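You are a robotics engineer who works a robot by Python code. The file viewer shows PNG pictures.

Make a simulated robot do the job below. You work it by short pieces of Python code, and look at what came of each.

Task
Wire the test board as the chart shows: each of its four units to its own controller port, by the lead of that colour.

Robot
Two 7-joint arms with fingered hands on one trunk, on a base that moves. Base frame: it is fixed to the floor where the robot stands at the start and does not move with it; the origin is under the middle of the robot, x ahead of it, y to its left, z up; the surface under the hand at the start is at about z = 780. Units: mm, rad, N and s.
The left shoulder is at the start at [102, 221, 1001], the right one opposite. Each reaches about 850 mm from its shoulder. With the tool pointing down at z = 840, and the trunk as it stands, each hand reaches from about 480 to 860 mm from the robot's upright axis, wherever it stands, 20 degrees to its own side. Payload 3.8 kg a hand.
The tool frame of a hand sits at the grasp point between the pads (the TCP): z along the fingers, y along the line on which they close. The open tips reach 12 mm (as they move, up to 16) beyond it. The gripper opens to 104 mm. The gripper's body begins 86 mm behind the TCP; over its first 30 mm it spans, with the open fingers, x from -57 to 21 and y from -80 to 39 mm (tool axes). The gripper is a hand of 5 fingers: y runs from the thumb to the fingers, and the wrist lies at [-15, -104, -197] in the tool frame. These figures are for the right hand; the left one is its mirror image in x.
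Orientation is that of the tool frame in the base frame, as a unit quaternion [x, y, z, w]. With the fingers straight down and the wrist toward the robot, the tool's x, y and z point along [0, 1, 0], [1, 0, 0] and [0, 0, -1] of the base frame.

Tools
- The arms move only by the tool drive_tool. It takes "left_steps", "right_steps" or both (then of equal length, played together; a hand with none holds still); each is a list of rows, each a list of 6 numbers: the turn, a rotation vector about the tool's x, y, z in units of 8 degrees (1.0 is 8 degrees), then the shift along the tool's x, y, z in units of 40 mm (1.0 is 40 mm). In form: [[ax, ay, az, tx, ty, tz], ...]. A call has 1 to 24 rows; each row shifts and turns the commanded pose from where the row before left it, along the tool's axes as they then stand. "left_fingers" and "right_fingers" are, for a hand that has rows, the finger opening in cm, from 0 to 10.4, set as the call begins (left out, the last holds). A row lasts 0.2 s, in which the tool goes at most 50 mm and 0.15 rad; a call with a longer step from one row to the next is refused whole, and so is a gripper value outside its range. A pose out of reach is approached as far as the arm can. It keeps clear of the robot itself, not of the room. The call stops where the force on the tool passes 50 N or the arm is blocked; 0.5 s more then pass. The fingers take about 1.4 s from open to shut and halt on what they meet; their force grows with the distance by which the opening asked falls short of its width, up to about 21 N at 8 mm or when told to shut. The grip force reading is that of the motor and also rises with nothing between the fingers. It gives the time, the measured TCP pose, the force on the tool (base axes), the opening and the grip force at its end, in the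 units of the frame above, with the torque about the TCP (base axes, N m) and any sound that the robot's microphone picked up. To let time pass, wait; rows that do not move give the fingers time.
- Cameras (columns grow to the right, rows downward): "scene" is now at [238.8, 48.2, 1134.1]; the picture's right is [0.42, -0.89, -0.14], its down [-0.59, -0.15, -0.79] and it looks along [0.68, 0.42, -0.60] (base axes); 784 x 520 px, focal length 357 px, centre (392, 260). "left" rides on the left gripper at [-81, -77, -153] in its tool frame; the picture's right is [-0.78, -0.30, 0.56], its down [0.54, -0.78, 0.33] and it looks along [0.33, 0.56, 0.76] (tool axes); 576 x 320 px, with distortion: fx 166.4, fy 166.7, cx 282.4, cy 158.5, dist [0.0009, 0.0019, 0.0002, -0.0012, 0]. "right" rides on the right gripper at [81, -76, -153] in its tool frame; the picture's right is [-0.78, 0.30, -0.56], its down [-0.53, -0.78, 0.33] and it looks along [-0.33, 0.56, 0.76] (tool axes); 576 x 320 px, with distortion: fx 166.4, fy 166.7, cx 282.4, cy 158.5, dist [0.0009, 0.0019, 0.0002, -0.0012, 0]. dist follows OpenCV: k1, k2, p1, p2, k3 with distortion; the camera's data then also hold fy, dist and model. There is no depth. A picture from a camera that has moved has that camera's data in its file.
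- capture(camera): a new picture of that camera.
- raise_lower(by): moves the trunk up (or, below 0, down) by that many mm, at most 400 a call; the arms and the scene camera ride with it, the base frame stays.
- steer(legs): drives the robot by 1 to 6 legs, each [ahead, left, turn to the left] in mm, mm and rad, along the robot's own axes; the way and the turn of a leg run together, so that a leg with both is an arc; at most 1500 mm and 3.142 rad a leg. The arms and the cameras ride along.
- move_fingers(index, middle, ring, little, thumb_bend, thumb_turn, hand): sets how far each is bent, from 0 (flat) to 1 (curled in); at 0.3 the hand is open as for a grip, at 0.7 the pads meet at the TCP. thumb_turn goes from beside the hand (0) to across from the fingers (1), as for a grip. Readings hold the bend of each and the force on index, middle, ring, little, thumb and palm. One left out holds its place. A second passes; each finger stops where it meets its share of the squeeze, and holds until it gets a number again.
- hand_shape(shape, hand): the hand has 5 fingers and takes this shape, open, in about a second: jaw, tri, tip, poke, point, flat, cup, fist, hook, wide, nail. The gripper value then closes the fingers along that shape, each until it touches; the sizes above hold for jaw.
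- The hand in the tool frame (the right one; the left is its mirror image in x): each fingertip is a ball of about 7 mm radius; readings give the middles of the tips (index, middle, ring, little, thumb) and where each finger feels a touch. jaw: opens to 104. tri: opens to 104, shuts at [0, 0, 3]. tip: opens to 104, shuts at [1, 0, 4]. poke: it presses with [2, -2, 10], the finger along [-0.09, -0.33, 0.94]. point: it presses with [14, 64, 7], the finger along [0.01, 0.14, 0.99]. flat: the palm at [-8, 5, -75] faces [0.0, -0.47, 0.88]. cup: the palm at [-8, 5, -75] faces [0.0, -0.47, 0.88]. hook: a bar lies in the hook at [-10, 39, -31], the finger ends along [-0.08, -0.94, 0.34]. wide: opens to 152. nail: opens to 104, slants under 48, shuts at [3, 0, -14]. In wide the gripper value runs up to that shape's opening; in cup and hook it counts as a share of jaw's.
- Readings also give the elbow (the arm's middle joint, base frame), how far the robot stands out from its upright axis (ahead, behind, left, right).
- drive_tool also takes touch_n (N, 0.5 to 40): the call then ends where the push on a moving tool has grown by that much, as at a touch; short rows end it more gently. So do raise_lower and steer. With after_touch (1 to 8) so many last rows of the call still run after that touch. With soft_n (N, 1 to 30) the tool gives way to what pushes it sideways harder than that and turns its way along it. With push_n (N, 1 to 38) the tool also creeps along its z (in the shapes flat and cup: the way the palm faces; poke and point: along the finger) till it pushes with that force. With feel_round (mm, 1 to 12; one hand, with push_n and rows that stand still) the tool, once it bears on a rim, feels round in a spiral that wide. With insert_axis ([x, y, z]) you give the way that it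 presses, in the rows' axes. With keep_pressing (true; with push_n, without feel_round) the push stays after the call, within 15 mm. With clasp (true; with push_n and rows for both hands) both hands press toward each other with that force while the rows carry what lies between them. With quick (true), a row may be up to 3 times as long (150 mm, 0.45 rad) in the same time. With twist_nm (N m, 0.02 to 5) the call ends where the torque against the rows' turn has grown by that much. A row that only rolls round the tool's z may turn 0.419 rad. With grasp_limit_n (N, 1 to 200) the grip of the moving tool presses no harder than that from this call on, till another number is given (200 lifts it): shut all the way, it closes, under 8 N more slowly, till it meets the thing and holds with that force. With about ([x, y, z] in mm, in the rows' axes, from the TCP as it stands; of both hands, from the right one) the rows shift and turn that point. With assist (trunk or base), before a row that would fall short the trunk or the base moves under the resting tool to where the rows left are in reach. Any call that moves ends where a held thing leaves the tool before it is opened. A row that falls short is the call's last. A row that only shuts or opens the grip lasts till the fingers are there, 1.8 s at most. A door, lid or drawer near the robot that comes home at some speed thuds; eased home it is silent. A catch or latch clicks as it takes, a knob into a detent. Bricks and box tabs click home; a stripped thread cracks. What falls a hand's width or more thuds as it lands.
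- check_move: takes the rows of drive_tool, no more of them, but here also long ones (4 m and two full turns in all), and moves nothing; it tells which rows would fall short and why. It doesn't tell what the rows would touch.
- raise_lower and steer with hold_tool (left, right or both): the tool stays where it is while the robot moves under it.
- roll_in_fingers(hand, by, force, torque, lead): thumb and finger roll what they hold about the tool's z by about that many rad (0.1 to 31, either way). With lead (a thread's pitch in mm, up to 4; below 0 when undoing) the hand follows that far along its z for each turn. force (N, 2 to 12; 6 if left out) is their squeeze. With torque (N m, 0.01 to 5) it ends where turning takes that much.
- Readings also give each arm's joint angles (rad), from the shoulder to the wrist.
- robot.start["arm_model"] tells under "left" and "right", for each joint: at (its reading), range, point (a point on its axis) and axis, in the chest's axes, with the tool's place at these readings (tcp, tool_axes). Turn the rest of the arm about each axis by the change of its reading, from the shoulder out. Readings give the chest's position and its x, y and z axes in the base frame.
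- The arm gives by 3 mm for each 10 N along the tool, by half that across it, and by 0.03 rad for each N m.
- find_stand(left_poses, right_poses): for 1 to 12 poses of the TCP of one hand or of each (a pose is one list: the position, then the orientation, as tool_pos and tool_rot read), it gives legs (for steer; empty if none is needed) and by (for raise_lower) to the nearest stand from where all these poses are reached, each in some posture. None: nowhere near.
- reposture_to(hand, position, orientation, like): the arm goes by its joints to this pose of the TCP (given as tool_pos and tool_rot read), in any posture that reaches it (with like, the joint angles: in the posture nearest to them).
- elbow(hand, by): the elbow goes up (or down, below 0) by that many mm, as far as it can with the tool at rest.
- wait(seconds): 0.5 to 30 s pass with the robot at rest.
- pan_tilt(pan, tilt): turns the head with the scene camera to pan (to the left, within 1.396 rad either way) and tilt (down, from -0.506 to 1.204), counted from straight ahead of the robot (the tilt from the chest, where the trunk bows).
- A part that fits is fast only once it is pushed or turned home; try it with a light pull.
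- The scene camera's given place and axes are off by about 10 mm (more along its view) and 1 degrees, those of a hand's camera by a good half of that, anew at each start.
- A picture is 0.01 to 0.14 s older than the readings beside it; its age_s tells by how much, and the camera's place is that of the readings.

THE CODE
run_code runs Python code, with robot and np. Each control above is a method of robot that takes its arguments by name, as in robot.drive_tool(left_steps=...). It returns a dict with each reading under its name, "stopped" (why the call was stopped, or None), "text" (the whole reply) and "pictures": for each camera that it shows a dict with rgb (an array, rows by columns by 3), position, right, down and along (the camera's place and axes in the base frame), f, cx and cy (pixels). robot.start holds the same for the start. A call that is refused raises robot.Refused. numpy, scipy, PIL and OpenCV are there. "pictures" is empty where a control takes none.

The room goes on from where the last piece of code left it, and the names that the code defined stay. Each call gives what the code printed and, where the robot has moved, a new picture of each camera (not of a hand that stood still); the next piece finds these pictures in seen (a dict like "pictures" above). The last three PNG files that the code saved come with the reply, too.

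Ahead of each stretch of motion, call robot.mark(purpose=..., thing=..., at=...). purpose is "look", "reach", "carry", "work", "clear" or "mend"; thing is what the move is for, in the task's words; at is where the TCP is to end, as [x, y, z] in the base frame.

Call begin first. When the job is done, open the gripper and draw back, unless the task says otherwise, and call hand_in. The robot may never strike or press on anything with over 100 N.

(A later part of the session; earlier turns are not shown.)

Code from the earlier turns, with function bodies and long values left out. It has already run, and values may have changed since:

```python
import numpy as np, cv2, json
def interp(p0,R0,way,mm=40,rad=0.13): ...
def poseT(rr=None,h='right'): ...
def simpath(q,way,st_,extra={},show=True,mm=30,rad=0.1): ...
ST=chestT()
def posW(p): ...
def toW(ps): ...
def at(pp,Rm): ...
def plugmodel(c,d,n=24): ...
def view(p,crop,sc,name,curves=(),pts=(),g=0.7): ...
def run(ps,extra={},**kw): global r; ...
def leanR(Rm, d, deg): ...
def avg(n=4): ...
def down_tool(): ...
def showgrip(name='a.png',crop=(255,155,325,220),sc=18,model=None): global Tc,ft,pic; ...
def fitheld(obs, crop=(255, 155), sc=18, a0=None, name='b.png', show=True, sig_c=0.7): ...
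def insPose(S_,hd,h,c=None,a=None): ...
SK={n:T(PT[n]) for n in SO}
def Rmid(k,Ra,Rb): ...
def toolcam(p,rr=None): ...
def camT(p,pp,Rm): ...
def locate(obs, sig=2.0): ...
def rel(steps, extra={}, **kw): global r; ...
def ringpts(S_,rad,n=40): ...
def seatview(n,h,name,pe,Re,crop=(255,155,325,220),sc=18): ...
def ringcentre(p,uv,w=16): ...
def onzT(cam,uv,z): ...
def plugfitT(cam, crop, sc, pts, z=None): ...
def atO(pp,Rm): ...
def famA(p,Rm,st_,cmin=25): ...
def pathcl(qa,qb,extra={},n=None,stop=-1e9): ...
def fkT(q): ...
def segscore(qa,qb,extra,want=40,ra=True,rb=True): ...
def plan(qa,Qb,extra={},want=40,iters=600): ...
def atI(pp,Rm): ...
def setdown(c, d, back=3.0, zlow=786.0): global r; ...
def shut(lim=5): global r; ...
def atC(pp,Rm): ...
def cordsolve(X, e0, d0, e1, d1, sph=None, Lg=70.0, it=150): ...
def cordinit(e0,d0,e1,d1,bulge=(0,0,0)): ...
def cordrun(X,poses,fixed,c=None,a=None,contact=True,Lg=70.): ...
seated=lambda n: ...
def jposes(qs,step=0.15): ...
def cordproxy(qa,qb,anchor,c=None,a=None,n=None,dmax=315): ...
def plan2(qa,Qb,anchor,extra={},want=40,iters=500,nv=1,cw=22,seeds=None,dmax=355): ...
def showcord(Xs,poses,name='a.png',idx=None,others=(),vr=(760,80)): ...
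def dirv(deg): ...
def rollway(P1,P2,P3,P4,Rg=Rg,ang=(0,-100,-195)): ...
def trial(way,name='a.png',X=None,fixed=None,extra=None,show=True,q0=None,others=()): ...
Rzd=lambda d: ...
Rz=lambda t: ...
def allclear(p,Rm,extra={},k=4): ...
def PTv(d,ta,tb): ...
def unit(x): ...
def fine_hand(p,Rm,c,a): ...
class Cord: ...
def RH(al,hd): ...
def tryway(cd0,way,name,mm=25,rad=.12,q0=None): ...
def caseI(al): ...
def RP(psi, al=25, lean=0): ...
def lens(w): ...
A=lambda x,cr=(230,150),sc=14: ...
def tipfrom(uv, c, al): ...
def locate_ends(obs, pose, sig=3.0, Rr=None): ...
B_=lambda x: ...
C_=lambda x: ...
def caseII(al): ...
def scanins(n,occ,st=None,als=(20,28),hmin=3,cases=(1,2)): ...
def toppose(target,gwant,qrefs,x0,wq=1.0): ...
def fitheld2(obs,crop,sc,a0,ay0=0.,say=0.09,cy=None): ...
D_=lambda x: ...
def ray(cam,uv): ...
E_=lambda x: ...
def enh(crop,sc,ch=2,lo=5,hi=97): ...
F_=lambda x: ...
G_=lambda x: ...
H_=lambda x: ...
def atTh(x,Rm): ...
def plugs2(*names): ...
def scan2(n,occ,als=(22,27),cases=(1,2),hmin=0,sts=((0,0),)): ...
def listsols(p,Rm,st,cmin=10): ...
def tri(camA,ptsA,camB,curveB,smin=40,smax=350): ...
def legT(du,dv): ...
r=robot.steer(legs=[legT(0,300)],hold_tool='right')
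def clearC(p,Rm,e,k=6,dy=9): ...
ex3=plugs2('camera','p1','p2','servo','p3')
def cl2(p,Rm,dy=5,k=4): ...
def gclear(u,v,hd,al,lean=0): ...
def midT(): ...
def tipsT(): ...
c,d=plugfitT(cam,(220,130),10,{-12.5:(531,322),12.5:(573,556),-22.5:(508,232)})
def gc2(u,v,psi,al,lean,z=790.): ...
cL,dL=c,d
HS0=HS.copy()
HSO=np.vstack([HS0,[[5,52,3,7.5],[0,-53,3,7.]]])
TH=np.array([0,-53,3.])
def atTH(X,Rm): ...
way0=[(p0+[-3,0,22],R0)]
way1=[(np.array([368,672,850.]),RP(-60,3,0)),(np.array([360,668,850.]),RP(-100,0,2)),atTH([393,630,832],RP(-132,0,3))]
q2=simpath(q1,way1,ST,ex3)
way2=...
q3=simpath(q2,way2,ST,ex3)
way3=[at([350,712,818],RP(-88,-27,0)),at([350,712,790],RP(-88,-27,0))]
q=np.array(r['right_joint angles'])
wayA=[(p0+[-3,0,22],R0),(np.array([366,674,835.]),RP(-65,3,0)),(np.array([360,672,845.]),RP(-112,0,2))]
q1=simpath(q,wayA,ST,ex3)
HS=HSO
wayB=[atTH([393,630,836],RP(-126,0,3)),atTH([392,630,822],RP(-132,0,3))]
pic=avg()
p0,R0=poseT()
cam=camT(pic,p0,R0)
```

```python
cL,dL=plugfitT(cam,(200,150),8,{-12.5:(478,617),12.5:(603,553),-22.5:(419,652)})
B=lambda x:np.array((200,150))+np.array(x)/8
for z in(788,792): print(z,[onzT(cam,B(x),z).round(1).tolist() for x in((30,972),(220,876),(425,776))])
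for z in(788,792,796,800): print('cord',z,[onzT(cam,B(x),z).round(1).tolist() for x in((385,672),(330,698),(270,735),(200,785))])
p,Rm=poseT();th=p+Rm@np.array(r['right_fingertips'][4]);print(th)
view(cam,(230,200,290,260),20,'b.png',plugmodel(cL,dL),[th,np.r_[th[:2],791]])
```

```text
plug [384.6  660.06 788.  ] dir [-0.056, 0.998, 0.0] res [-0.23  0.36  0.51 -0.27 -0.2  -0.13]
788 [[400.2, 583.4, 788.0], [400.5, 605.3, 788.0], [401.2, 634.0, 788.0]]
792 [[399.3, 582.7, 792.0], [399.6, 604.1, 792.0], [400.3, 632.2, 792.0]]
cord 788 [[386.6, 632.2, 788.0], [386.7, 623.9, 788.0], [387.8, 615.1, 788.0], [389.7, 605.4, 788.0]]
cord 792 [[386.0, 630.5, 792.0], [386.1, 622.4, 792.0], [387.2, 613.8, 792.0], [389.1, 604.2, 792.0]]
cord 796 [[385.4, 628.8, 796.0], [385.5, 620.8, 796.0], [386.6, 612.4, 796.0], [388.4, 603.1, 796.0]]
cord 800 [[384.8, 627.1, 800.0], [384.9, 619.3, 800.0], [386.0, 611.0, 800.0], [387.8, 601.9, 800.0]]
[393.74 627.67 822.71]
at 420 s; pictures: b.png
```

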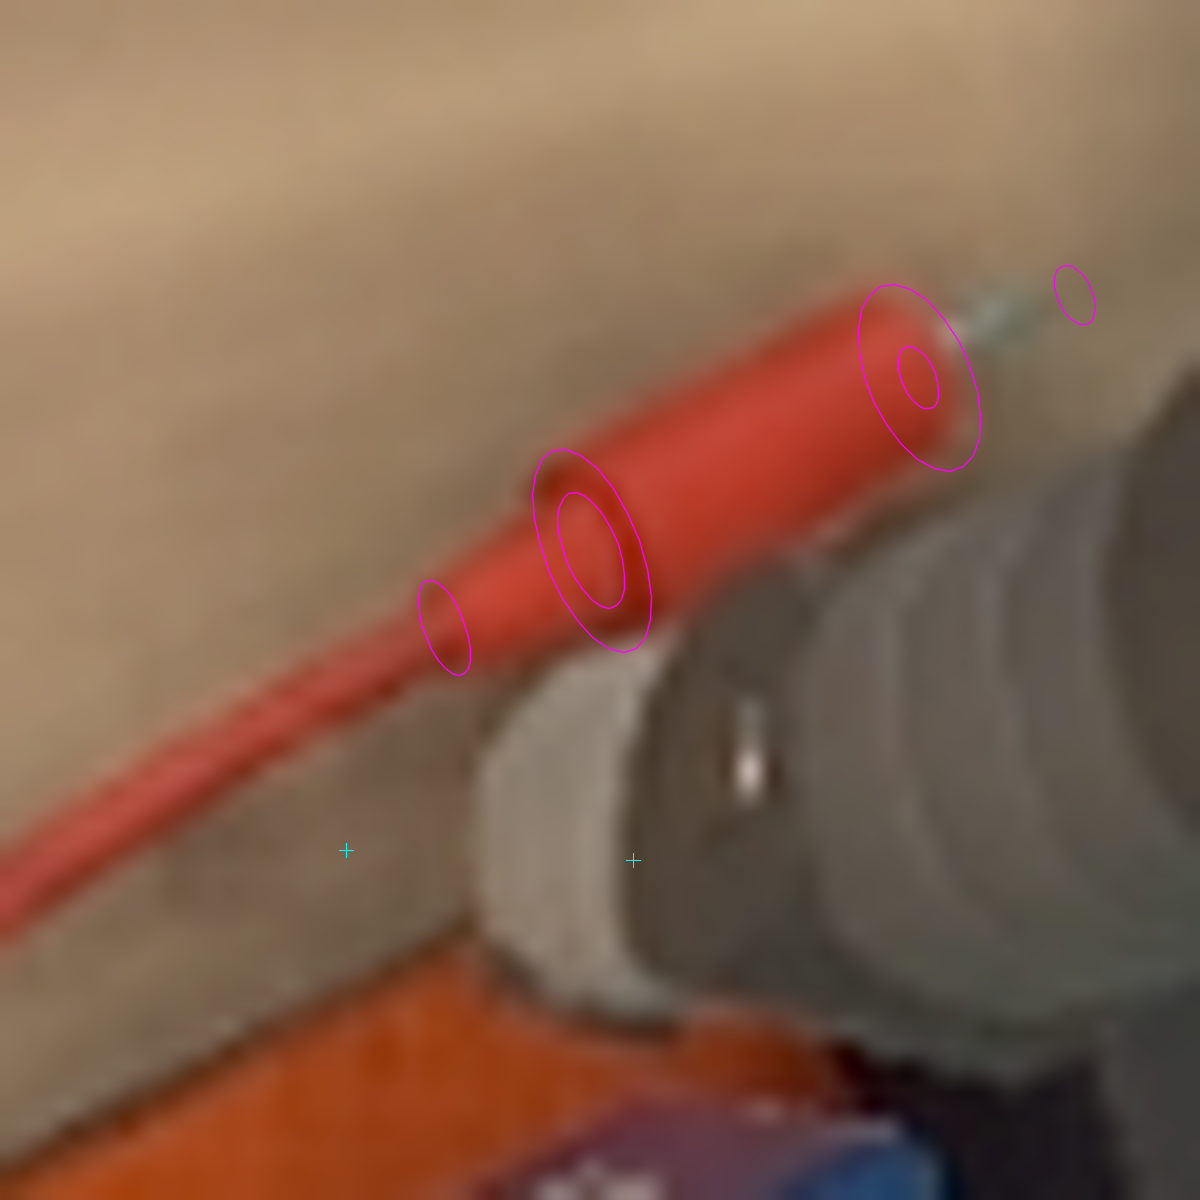

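```python
rel([(-0.3,0,-7),(-0.3,0,-7),(0,0,-6),(0,0,-4),(-0.3,0.3,-2),(-0.6,0.5,-2),(-0.8,0.8,-2),(-1,1,-1.5)],ex3,touch_n=2.0);tipsT()
pic=avg();p0,R0=poseT();cam=camT(pic,p0,R0)
th=p0+R0@np.array(r['right_fingertips'][4])
view(cam,(210,190,310,270),14,'b.png',[],[th])
```

```text
stop: None t 422.0 tcpT [350.08 666.94 797.  ] z-axis [-0.04, 0.03, -1.0] F [-0.14  0.33  0.6 ] w 89.0 grip 0.0 [0.1, 0.0, 0.1, 0.1, 0.0, 0.0]
   q [-0.077, 1.847, -1.567, 1.417, 0.466, 1.138, 0.096] elbow [ 296.34  680.32 1272.7 ] armcl 81 hand 3 ('table', 22) chest [-210.84  754.36 1225.4 ]
   ['stops so far: 1']
   moved [ -3.92   3.92 -31.5 ] tip z 798.1 touch None
   index [311.97 701.17 795.74] thumb [389.83 631.59 791.26] touch []
at 422 s; pictures: scene, right, b.png
```

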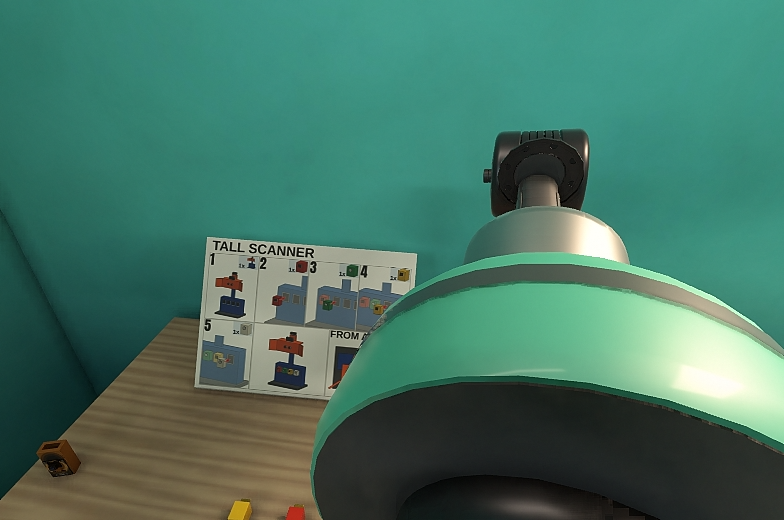

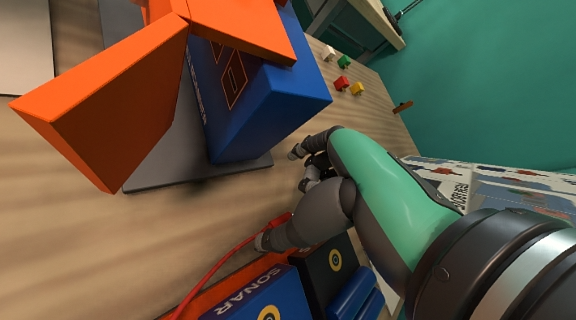

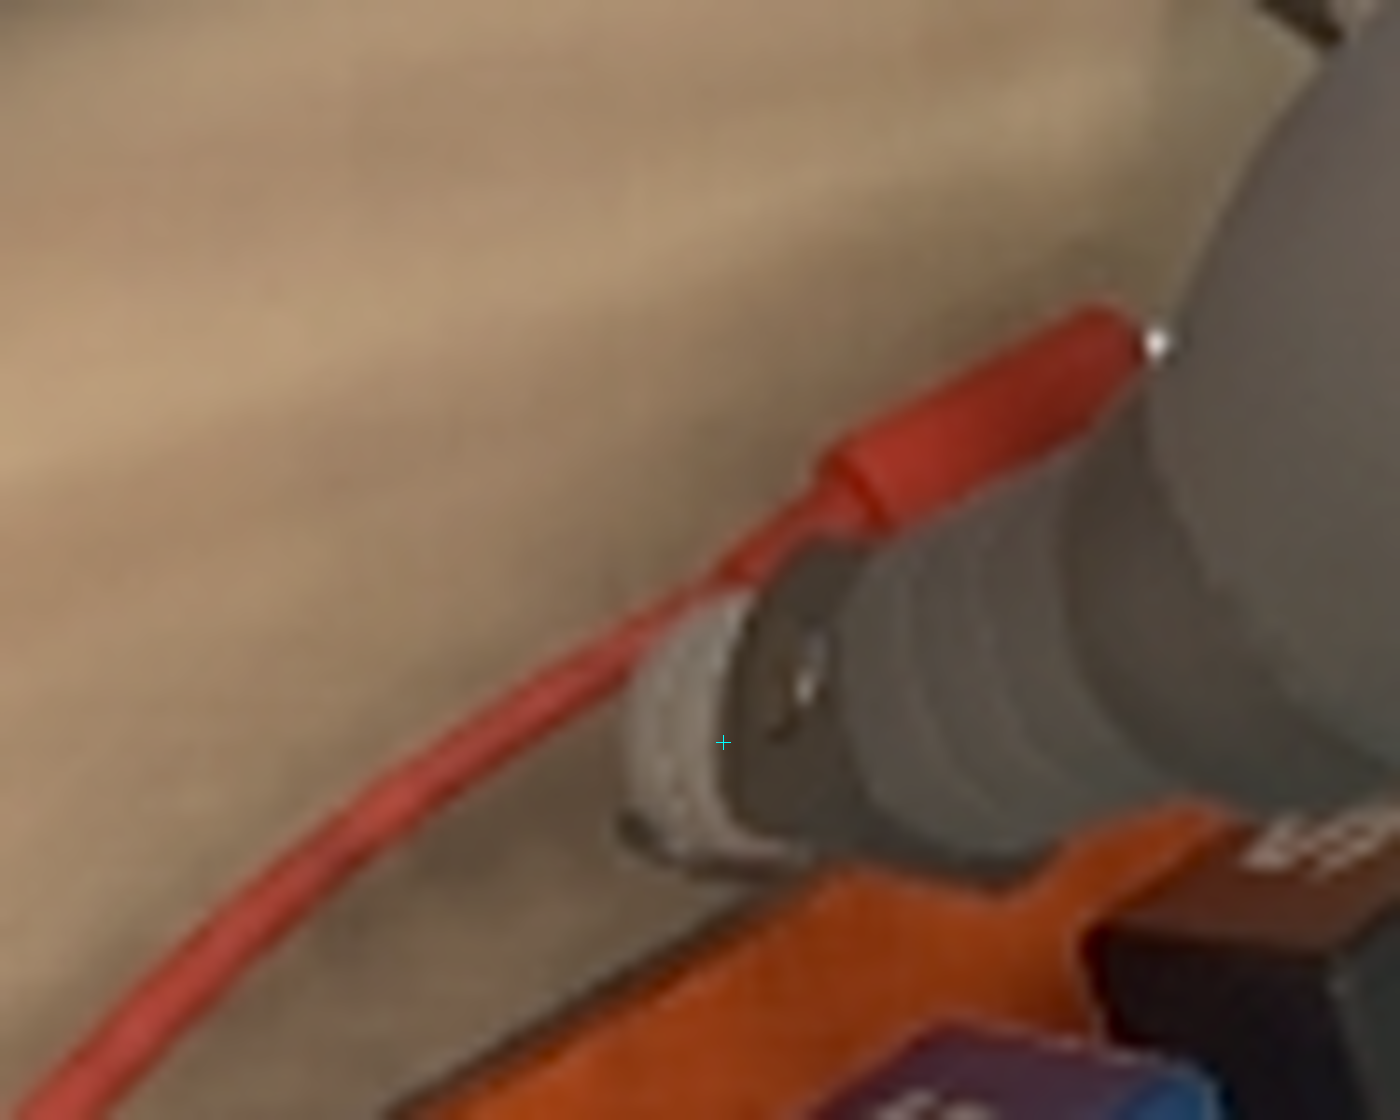

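```python
rel([(-2.5,3,-0.3),(-2.5,3,-0.2)]+[(-2.3,3.6,0)]*6,ex3,touch_n=3.0);tipsT()
pic=avg();p0,R0=poseT();cam=camT(pic,p0,R0)
th=p0+R0@np.array(r['right_fingertips'][4])
view(cam,(210,190,310,270),14,'b.png',[],[th])
```

```text
stop: None t 424.4 tcpT [330.87 693.38 797.5 ] z-axis [-0.04, 0.03, -1.0] F [-0.74 -0.16  1.6 ] w 89.0 grip 0.1 [0.0, 0.0, 0.0, 0.0, 0.0, 0.1]
   q [-0.066, 1.894, -1.513, 1.539, 0.449, 1.044, 0.12] elbow [ 292.54  684.32 1285.  ] armcl 86 hand 2 ('table', 22) chest [-210.86  754.26 1225.4 ]
   ['stops so far: 1']
   moved [-19.21  26.45   0.5 ] tip z 798.6 touch None
   index [292.67 727.51 796.24] thumb [370.71 658.15 791.76] touch []
at 425 s; pictures: scene, right, b.png
```

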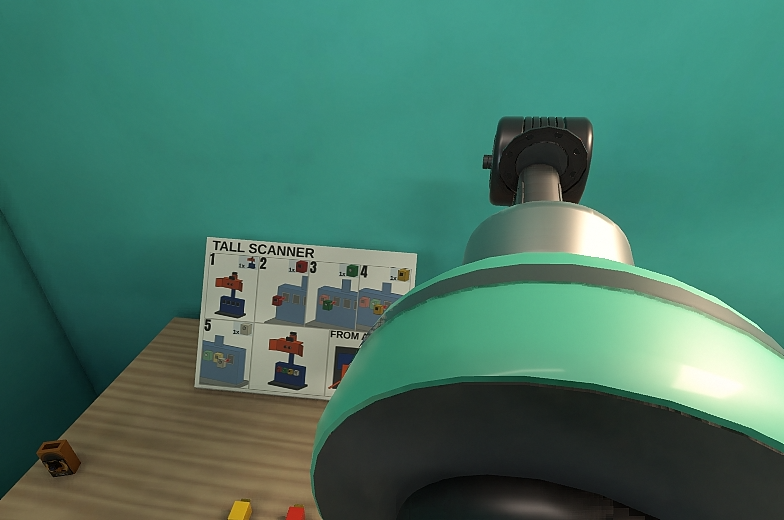

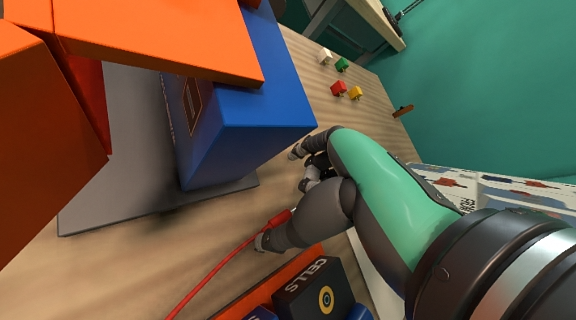

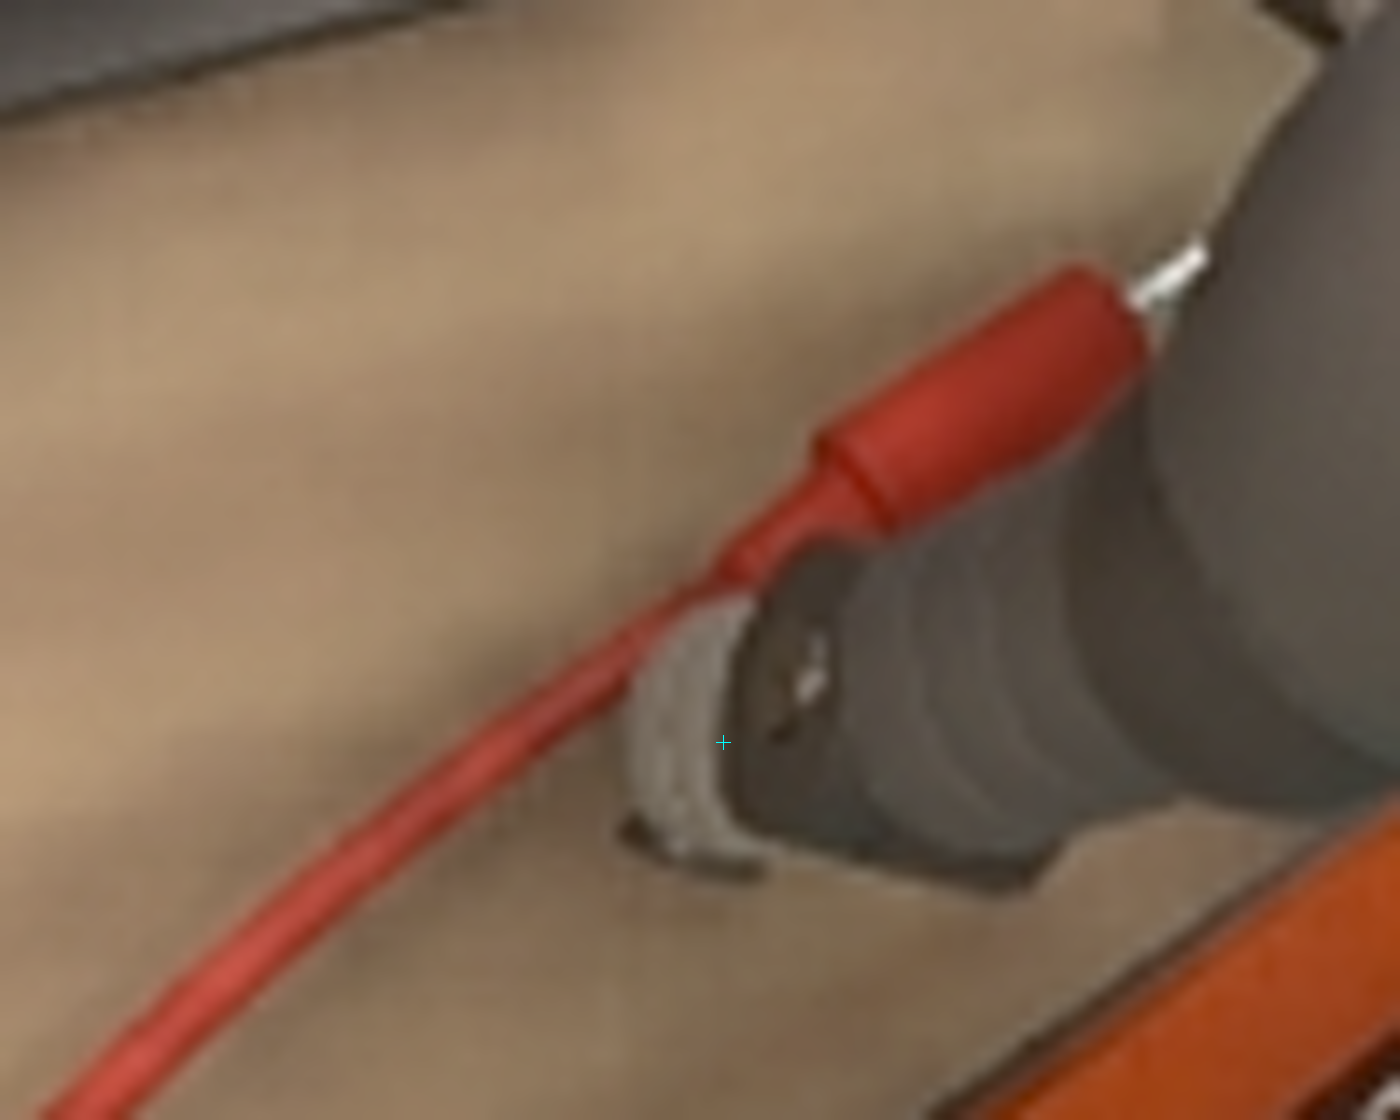

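```python
p0,R0=poseT();TH=np.array(r['right_fingertips'][4]);th=p0+R0@TH
ps=[]
for k in range(1,9):
    Rm=RP(-132+22*k/8,-8*k/8,3);ps.append(atTH(th+np.array([-19,28,-0.3])*k/8,Rm))
print(allclear(*ps[-1],ex3,5))
run(ps,ex3,touch_n=3.0);tipsT()
pic=avg();p0,R0=poseT();cam=camT(pic,p0,R0)
th=p0+R0@np.array(r['right_fingertips'][4])
view(cam,(210,190,310,270),14,'b.png',[],[th])
```

```text
[(1.6, 'table', 22), (18.0, 'scanbody', 5), (21.0, 'wingB', 17), (27.1, 'scanbase', 22), (38.5, 'scanor', 17)]
stop: None t 426.7 tcpT [302.07 704.58 798.  ] z-axis [-0.0, 0.16, -0.99] F [0.17 0.37 0.2 ] w 89.0 grip 0.1 [0.0, 0.0, 0.0, 0.0, 0.0, 0.0]
   q [-0.045, 1.93, -1.478, 1.651, 0.276, 0.986, -0.152] elbow [ 291.03  684.41 1297.3 ] armcl 81 hand 3 ('table', 22) chest [-210.86  754.26 1225.4 ]
   ['stops so far: 1']
   pinch [302.04 699.84 812.44] err [0.64 1.13 0.65] rot 0.007
   index [254.01 722.31 797.08] thumb [352.39 687.41 792.03] touch []
at 427 s; pictures: scene, right, b.png
```

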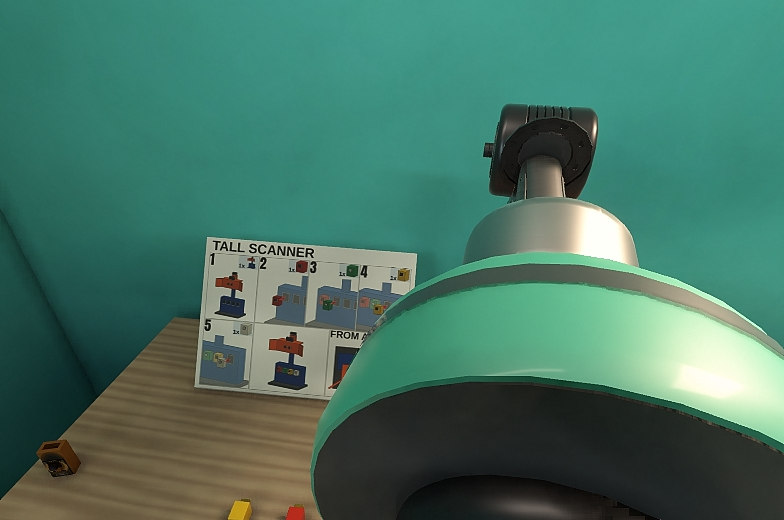

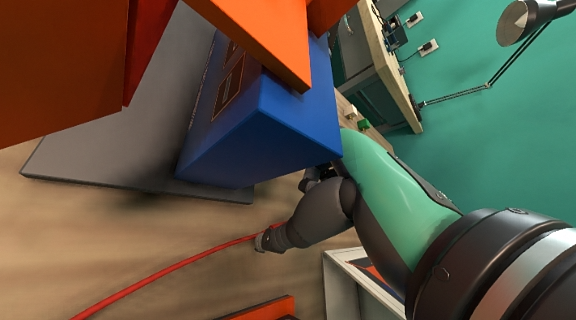

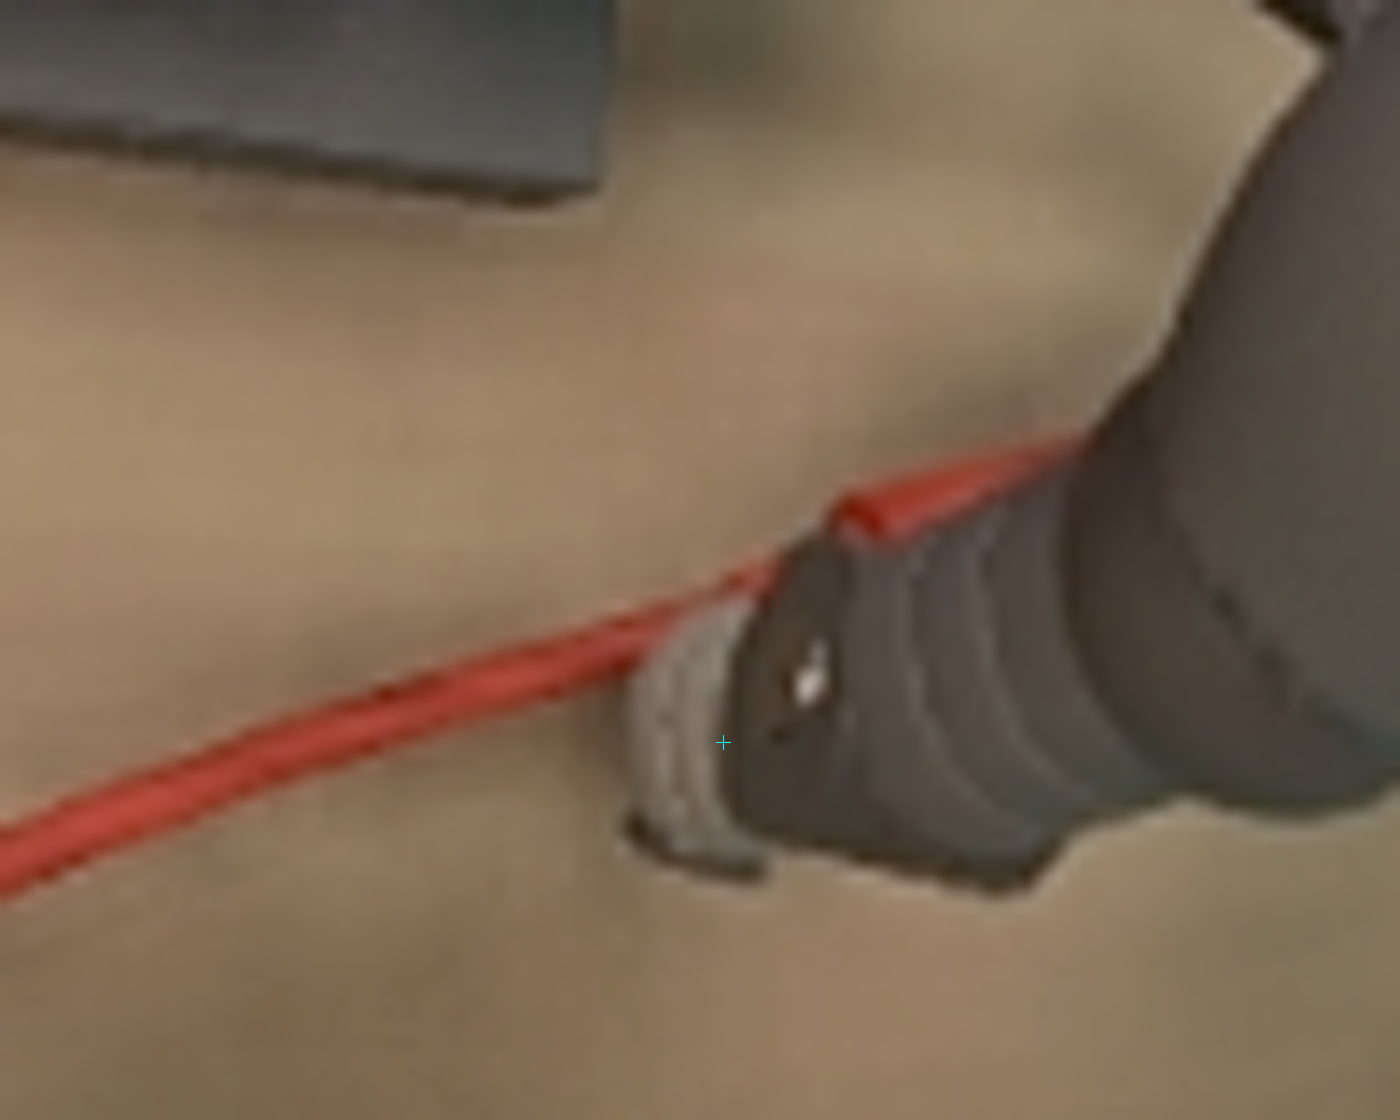

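```python
HS=HS0
Rg=RP(-82,-26,0)
robot.mark(purpose='reach',thing='red lead left plug',at=posW(at([342,712,790],Rg)[0]))
p0,R0=poseT();q=np.array(r['right_joint angles'])
w1=[(p0+[4,0,1],R0),(p0+[9,1,10],R0),(p0+[15,3,22],RP(-104,-11,3))]
w2=[at([342,711,818],Rg)]
HS=HSO;q1=simpath(q,w1,ST,ex3);HS=HS0;simpath(q1,w2,ST,ex3)
run(w1,ex3)
p0,R0=poseT();run(interp(p0,R0,w2,5,0.07),ex3,right_fingers=2.2);tipsT()
pic=avg();p0,R0=poseT();cam=camT(pic,p0,R0)
view(cam,(0,0,576,320),3,'a.png',[],list(SK.values()))
view(cam,(220,150,320,230),14,'b.png',[],[])
```

```text
-> [306.07 704.58 799.  ] q [-0.05, 1.93, -1.47, 1.64, 0.27, 1.0, -0.14] elbow [ 291.93  684.3  1296.44] arm 83 (end 83) hand 3 ('table', 22) err 0.0
   -> [311.07 705.58 808.  ] q [-0.05, 1.95, -1.47, 1.64, 0.27, 1.01, -0.13] elbow [ 290.42  685.57 1302.83] arm 88 (end 88) hand 12 ('table', 22) err 0.0
   -> [317.07 707.58 820.  ] q [-0.04, 1.98, -1.46, 1.63, 0.22, 1.05, -0.19] elbow [ 288.42  686.63 1310.09] arm 92 (end 96) hand 18 ('table', 22) err 0.0
   -> [340.   719.45 805.53] q [0.02, 1.86, -1.46, 1.45, 0.09, 1.17, -0.55] elbow [ 294.93  677.96 1277.54] arm 81 (end 81) hand 13 ('scanbody', 2) err 0.0
stop: None t 427.9 tcpT [318.38 706.71 818.5 ] z-axis [-0.0, 0.19, -0.98] F [ 0.18 -0.65 -0.1 ] w 89.0 grip 0.1 [0.0, 0.1, 0.0, 0.0, 0.0, 0.0]
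   q [-0.044, 1.979, -1.457, 1.632, 0.213, 1.054, -0.187] elbow [ 288.32  688.3  1310.3 ] armcl 97 hand 32 ('scanbody', 2) chest [-210.96  754.28 1225.4 ]
   ['stops so far: 1']
   pinch [318.64 701.5  832.77] err [ 1.31 -0.87 -1.5 ] rot 0.009
stop: None t 429.8 tcpT [338.17 720.49 806.3 ] z-axis [-0.06, 0.44, -0.9] F [ 0.55 -0.31  0.2 ] w 25.1 grip 3.2 [0.1, 0.1, 0.0, 0.0, 0.0, 0.0]
   q [0.023, 1.866, -1.464, 1.454, 0.093, 1.173, -0.553] elbow [ 292.22  678.48 1280.1 ] armcl 82 hand 13 ('scanbody', 2) chest [-210.67  754.22 1225.4 ]
   ['stops so far: 1']
   pinch [340.19 711.99 818.73] err [-1.84  1.04  0.77] rot 0.006
   index [321.6  709.21 818.  ] thumb [359.83 714.55 818.17] touch []
at 430 s; pictures: scene, right, a.png, b.png
```

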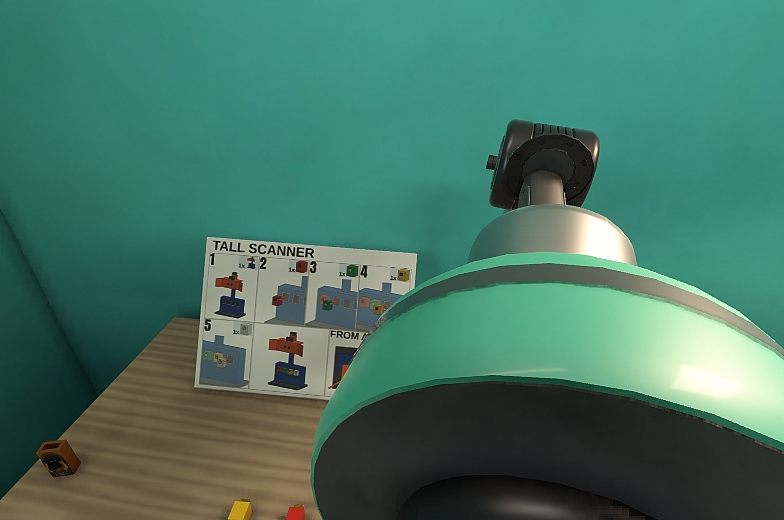

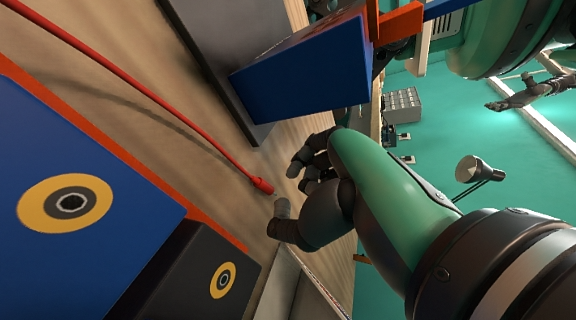

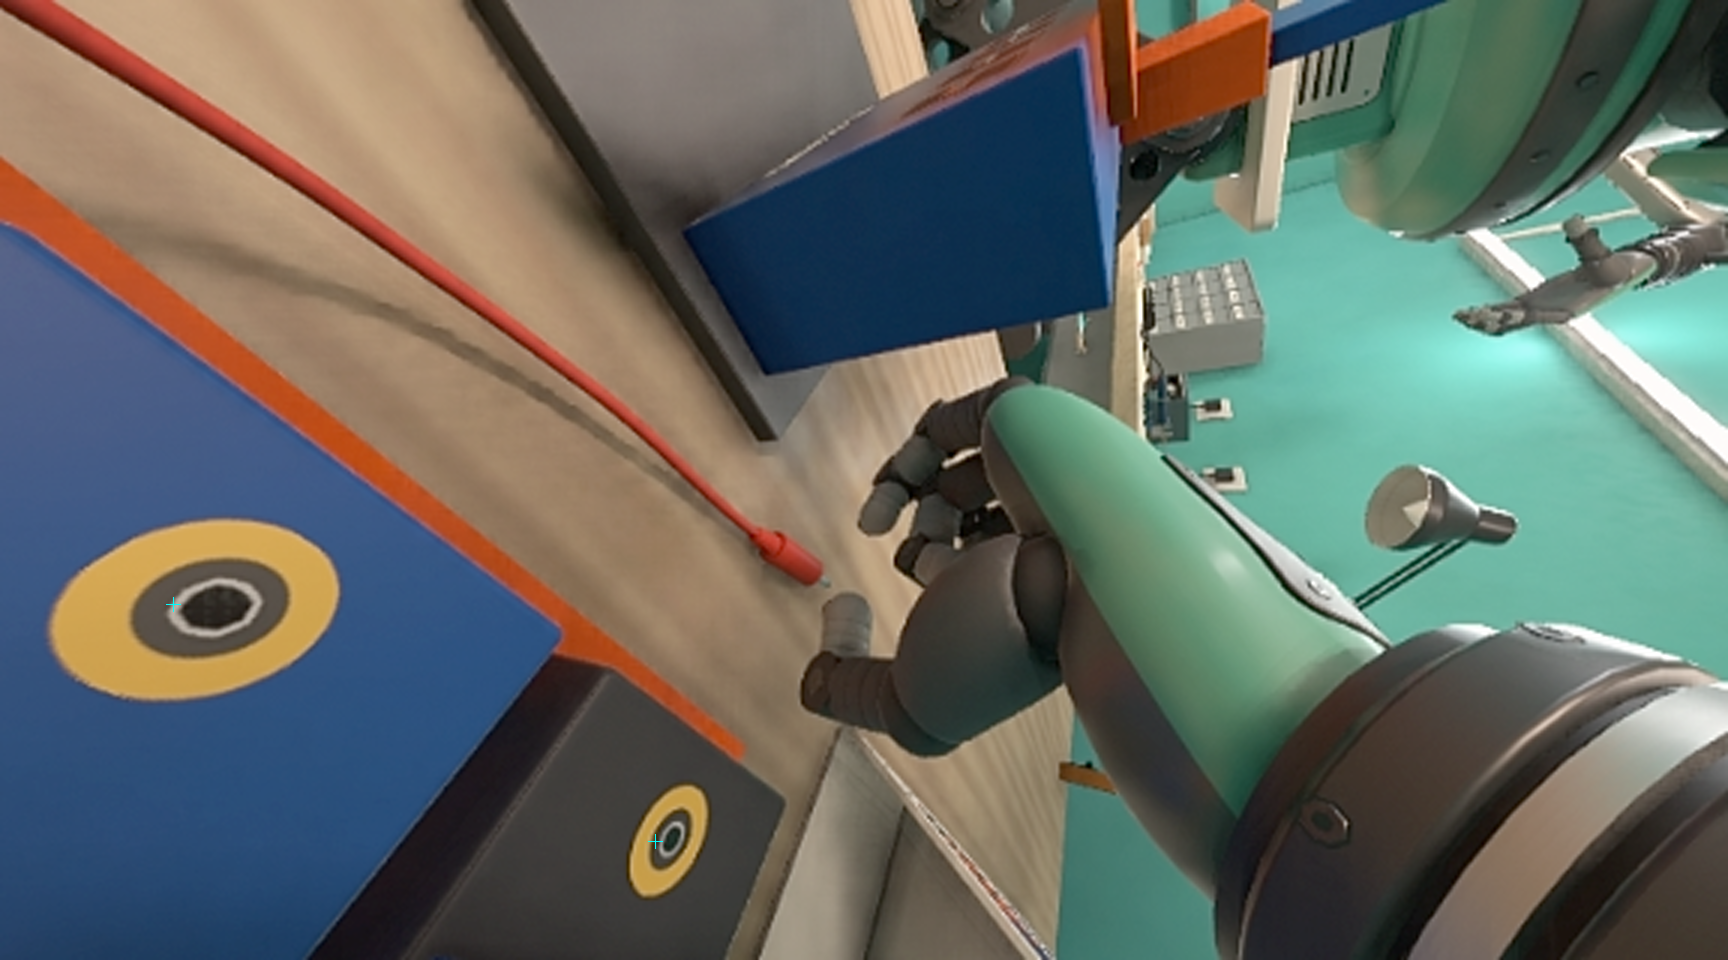

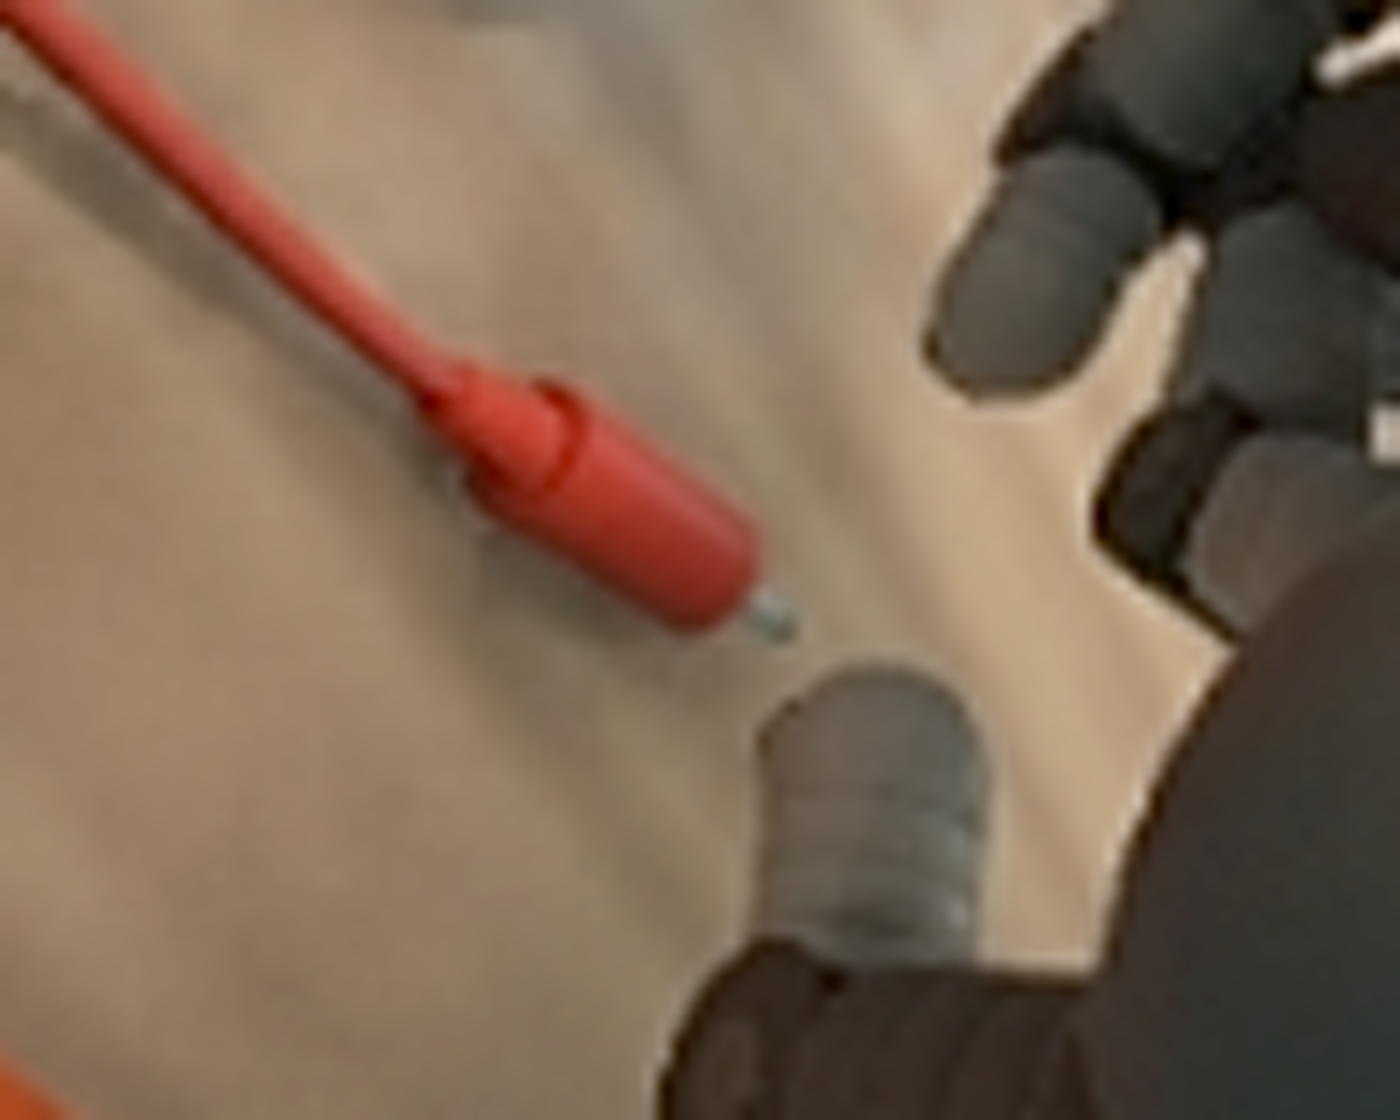

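```python
obs={-12.5:(530,446),12.5:(702,571),-22.5:(447,397),25.5:(783,629)}
cL,dL=plugfitT(cam,(220,150),14,obs)
print('cam',cam['position'])
pT,RT=locate({'sonar':A((216,606),(0,0),3),'cells':A((672,839),(0,0),3)},sig=3)
camM=camT(pic,pT,RT);c2,d2=plugfitT(camM,(220,150),14,obs);print('relative to the hand',c2-(pT-p0))
view(cam,(220,150,320,230),14,'b.png',plugmodel(cL,dL),[p0+R0@np.array(r['right_fingertips'][i]) for i in(0,4)])
hd=np.degrees(np.arctan2(dL[1],dL[0]));print(hd)
for psi in(-82,-78,-74):
    for al in(-26,-30):
        print(psi,al,[x for x in allclear(*at(np.r_[cL[:2],790]-3*dL,RP(psi,al,0)),ex3,6)])
```

```text
plug [339.27 713.18 788.  ] dir [-0.28, 0.96, 0.0] res [-0.1   0.28  0.08  0.07  0.1  -0.22 -0.1  -0.14]
cam [428.11 593.81 905.51]
shift [ 1.51 -2.03 -1.71  0.17  0.31 -0.78] res [ 0.   -0.01 -0.03  0.02]
plug [342.03 709.48 788.  ] dir [-0.282, 0.959, 0.0] res [-0.17  0.26  0.2   0.11 -0.06 -0.28  0.11 -0.09]
relative to the hand [340.52 711.51 789.71]
106.26555181584554
-82 -26 [(-0.9, 'table', 3), (10.8, 'board', 4), (12.0, 'scanbody', 2), (16.5, 'scanbase', 1), (17.2, 'fsonar', 17), (17.4, 'plate', 3)]
-82 -30 [(-1.0, 'table', 3), (8.8, 'scanbody', 2), (10.2, 'board', 4), (11.5, 'fsonar', 17), (15.2, 'scanbase', 1), (17.4, 'plate', 3)]
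-78 -26 [(-0.9, 'table', 3), (10.4, 'board', 4), (10.6, 'fsonar', 17), (11.8, 'scanbody', 2), (14.2, 'scanbase', 1), (17.8, 'plate', 3)]
-78 -30 [(-1.0, 'table', 3), (3.4, 'fsonar', 17), (9.1, 'scanbody', 2), (9.6, 'board', 4), (12.8, 'scanbase', 1), (17.8, 'plate', 3)]
-74 -26 [(-0.9, 'table', 3), (5.5, 'fsonar', 17), (10.2, 'board', 4), (12.1, 'scanbase', 1), (12.1, 'scanbody', 2), (18.3, 'plate', 3)]
-74 -30 [(-3.4, 'fsonar', 17), (-1.0, 'table', 3), (9.2, 'board', 4), (10.0, 'scanbody', 2), (10.8, 'scanbase', 1), (18.3, 'plate', 3)]
at 430 s; pictures: b.png
```

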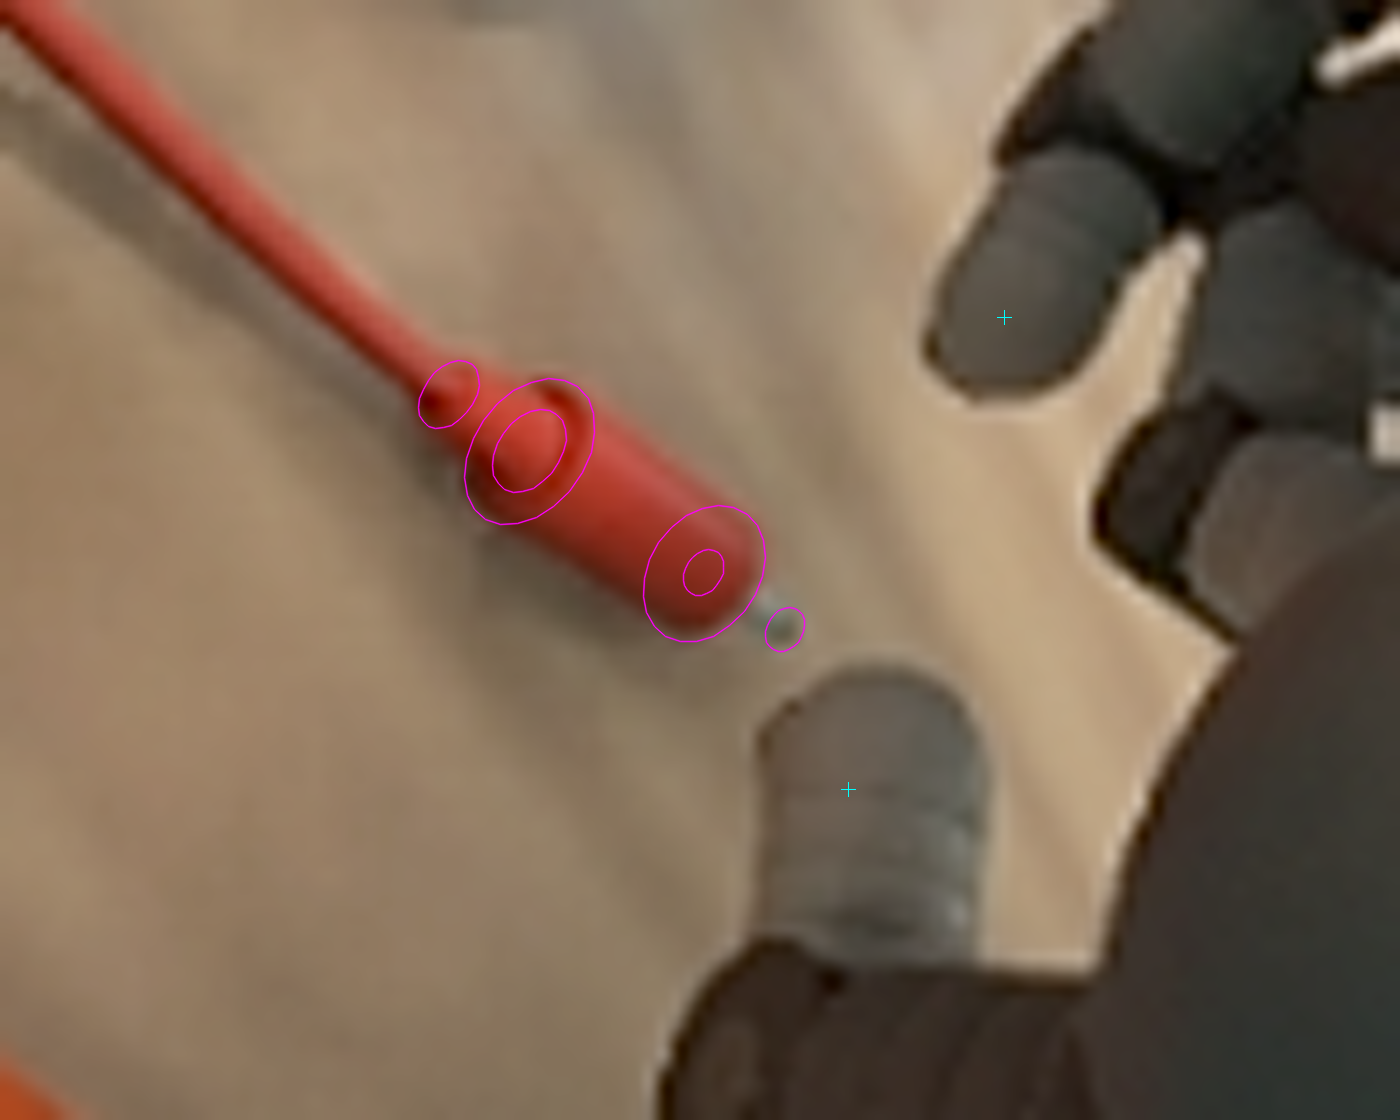

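```python
from scipy.optimize import minimize
def rodE(X,t0,t1,l,tw,Lg,obs,k0=1.0,gj=0.7):
    # X: (...,n,3) nodes; tw: end twist relative to the shortest-rotation frame
    E=np.diff(X,axis=-2);Ls=np.linalg.norm(E,axis=-1);t=E/Ls[...,None]
    tt=np.concatenate([np.broadcast_to(t0,t[...,:1,:].shape),t,np.broadcast_to(t1,t[...,:1,:].shape)],-2)
    c=(tt[...,1:,:]*tt[...,:-1,:]).sum(-1);w=np.ones(c.shape[-1]);w[0]=2*k0;w[-1]=2
    e=(w*2*(1-c)/(1+c)).sum(-1)/l*1.0
    e=e+5*((Ls-l)**2).sum(-1)/l**2*0.5+(X[...,2].sum(-1)-820*X.shape[-2])*l/Lg**3
    # holonomy
    ref=unit(t0+t1*0.3+np.array([0,0,.2]));a,b=tt[...,:-1,:],tt[...,1:,:]
    area=lambda a,b:2*np.arctan2((np.cross(a,b)*ref).sum(-1),1+(a*b).sum(-1)+(a*ref).sum(-1)+(b*ref).sum(-1))
    H=area(a,b).sum(-1)+area(t1,t0)
    e=e+0.5*gj*(tw-H)**2/(l*(X.shape[-2]-1))
    return e+obs(X)
def obsB(X):
    u,v,z=X[...,0],X[...,1],X[...,2]
    pen=np.maximum(0,784-z)**2+np.maximum(0,np.minimum(823-z,u-411))**2+np.maximum(0,np.minimum(8-np.hypot(u-430.4,v-535.8),860-z))**2
    return 2e-3*pen.sum(-1)
def rod(P0,t0,P1,t1,L,tw,Lg=95,n=24,side=-1,k0=0.1,obs=obsB):
    l=L/(n-1);s=np.linspace(0,1,n)[:,None];h=np.sqrt(max(L**2-np.sum((P1-P0)**2),0))*0.42
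    X0=P0+(P1-P0)*s+np.sin(np.pi*s)*h*unit(np.array([side*0.6,0,1.]))
    def mk(x): 
        x=x.reshape(x.shape[:-1]+(n-2,3));sh=x.shape[:-2]+(1,3);return np.concatenate([np.broadcast_to(P0,sh),x,np.broadcast_to(P1,sh)],-2)
    def fg(x):
        D=np.eye(len(x))*1e-3;Es=rodE(mk(np.vstack([x[None],x+D,x-D])),t0,t1,l,tw,Lg,obs,k0)*1e3
        return Es[0],(Es[1:len(x)+1]-Es[len(x)+1:])/2e-3
    o=minimize(fg,X0[1:-1].ravel(),jac=True,method='L-BFGS-B',options=dict(maxiter=1500,maxfun=3000));return mk(o.x)
G=np.array([422,524,826.]);tG=unit(np.array([-0.65,0.75,0]));top=SK['cells']+[0,0,36]
for L in(200,235,270):
    for tw in(0,-90,-180):
        X=rod(G,tG,top,np.array([0,0,-1.]),L,np.radians(tw))
        i=np.argmin(abs(X[:,1]-605));print(L,tw,'at sonar',X[i].round(0),'umin %.0f umax %.0f zmax %.0f'%(X[:,0].min(),X[:,0].max(),X[:,2].max()),X[::4].round(0).tolist())
```

```text
200 0 at sonar [417. 603. 878.] umin 414 umax 429 zmax 891 [[422.0, 524.0, 826.0], [415.0, 554.0, 842.0], [414.0, 582.0, 863.0], [418.0, 610.0, 882.0], [423.0, 643.0, 891.0], [427.0, 675.0, 880.0]]
200 -90 at sonar [427. 603. 877.] umin 419 umax 431 zmax 892 [[422.0, 524.0, 826.0], [419.0, 555.0, 841.0], [423.0, 583.0, 862.0], [429.0, 611.0, 881.0], [431.0, 643.0, 892.0], [430.0, 675.0, 880.0]]
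200 -180 at sonar [439. 605. 871.] umin 421 umax 442 zmax 889 [[422.0, 524.0, 826.0], [424.0, 557.0, 837.0], [433.0, 585.0, 855.0], [441.0, 612.0, 876.0], [440.0, 644.0, 889.0], [432.0, 675.0, 879.0]]
235 0 at sonar [402. 602. 901.] umin 400 umax 429 zmax 912 [[422.0, 524.0, 826.0], [406.0, 552.0, 850.0], [400.0, 579.0, 881.0], [404.0, 611.0, 906.0], [415.0, 649.0, 910.0], [426.0, 678.0, 886.0]]
235 -90 at sonar [432. 602. 903.] umin 419 umax 434 zmax 915 [[422.0, 524.0, 826.0], [420.0, 556.0, 851.0], [427.0, 581.0, 882.0], [433.0, 611.0, 909.0], [433.0, 650.0, 913.0], [430.0, 679.0, 886.0]]
235 -180 at sonar [461. 602. 871.] umin 422 umax 465 zmax 902 [[422.0, 524.0, 826.0], [433.0, 561.0, 836.0], [454.0, 589.0, 858.0], [465.0, 616.0, 886.0], [456.0, 651.0, 902.0], [435.0, 679.0, 885.0]]
270 0 at sonar [379. 602. 912.] umin 378 umax 429 zmax 924 [[422.0, 524.0, 826.0], [394.0, 550.0, 853.0], [379.0, 577.0, 888.0], [381.0, 612.0, 918.0], [401.0, 653.0, 921.0], [423.0, 680.0, 890.0]]
270 -90 at sonar [445. 602. 923.] umin 421 umax 446 zmax 934 [[422.0, 524.0, 826.0], [425.0, 557.0, 858.0], [439.0, 579.0, 897.0], [446.0, 612.0, 929.0], [440.0, 657.0, 928.0], [431.0, 682.0, 891.0]]
270 -180 at sonar [477. 604. 843.] umin 422 umax 490 zmax 900 [[422.0, 524.0, 826.0], [437.0, 567.0, 823.0], [469.0, 598.0, 836.0], [490.0, 625.0, 868.0], [477.0, 656.0, 898.0], [441.0, 680.0, 888.0]]
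at 430 s; pictures: none, as the robot has not moved
```

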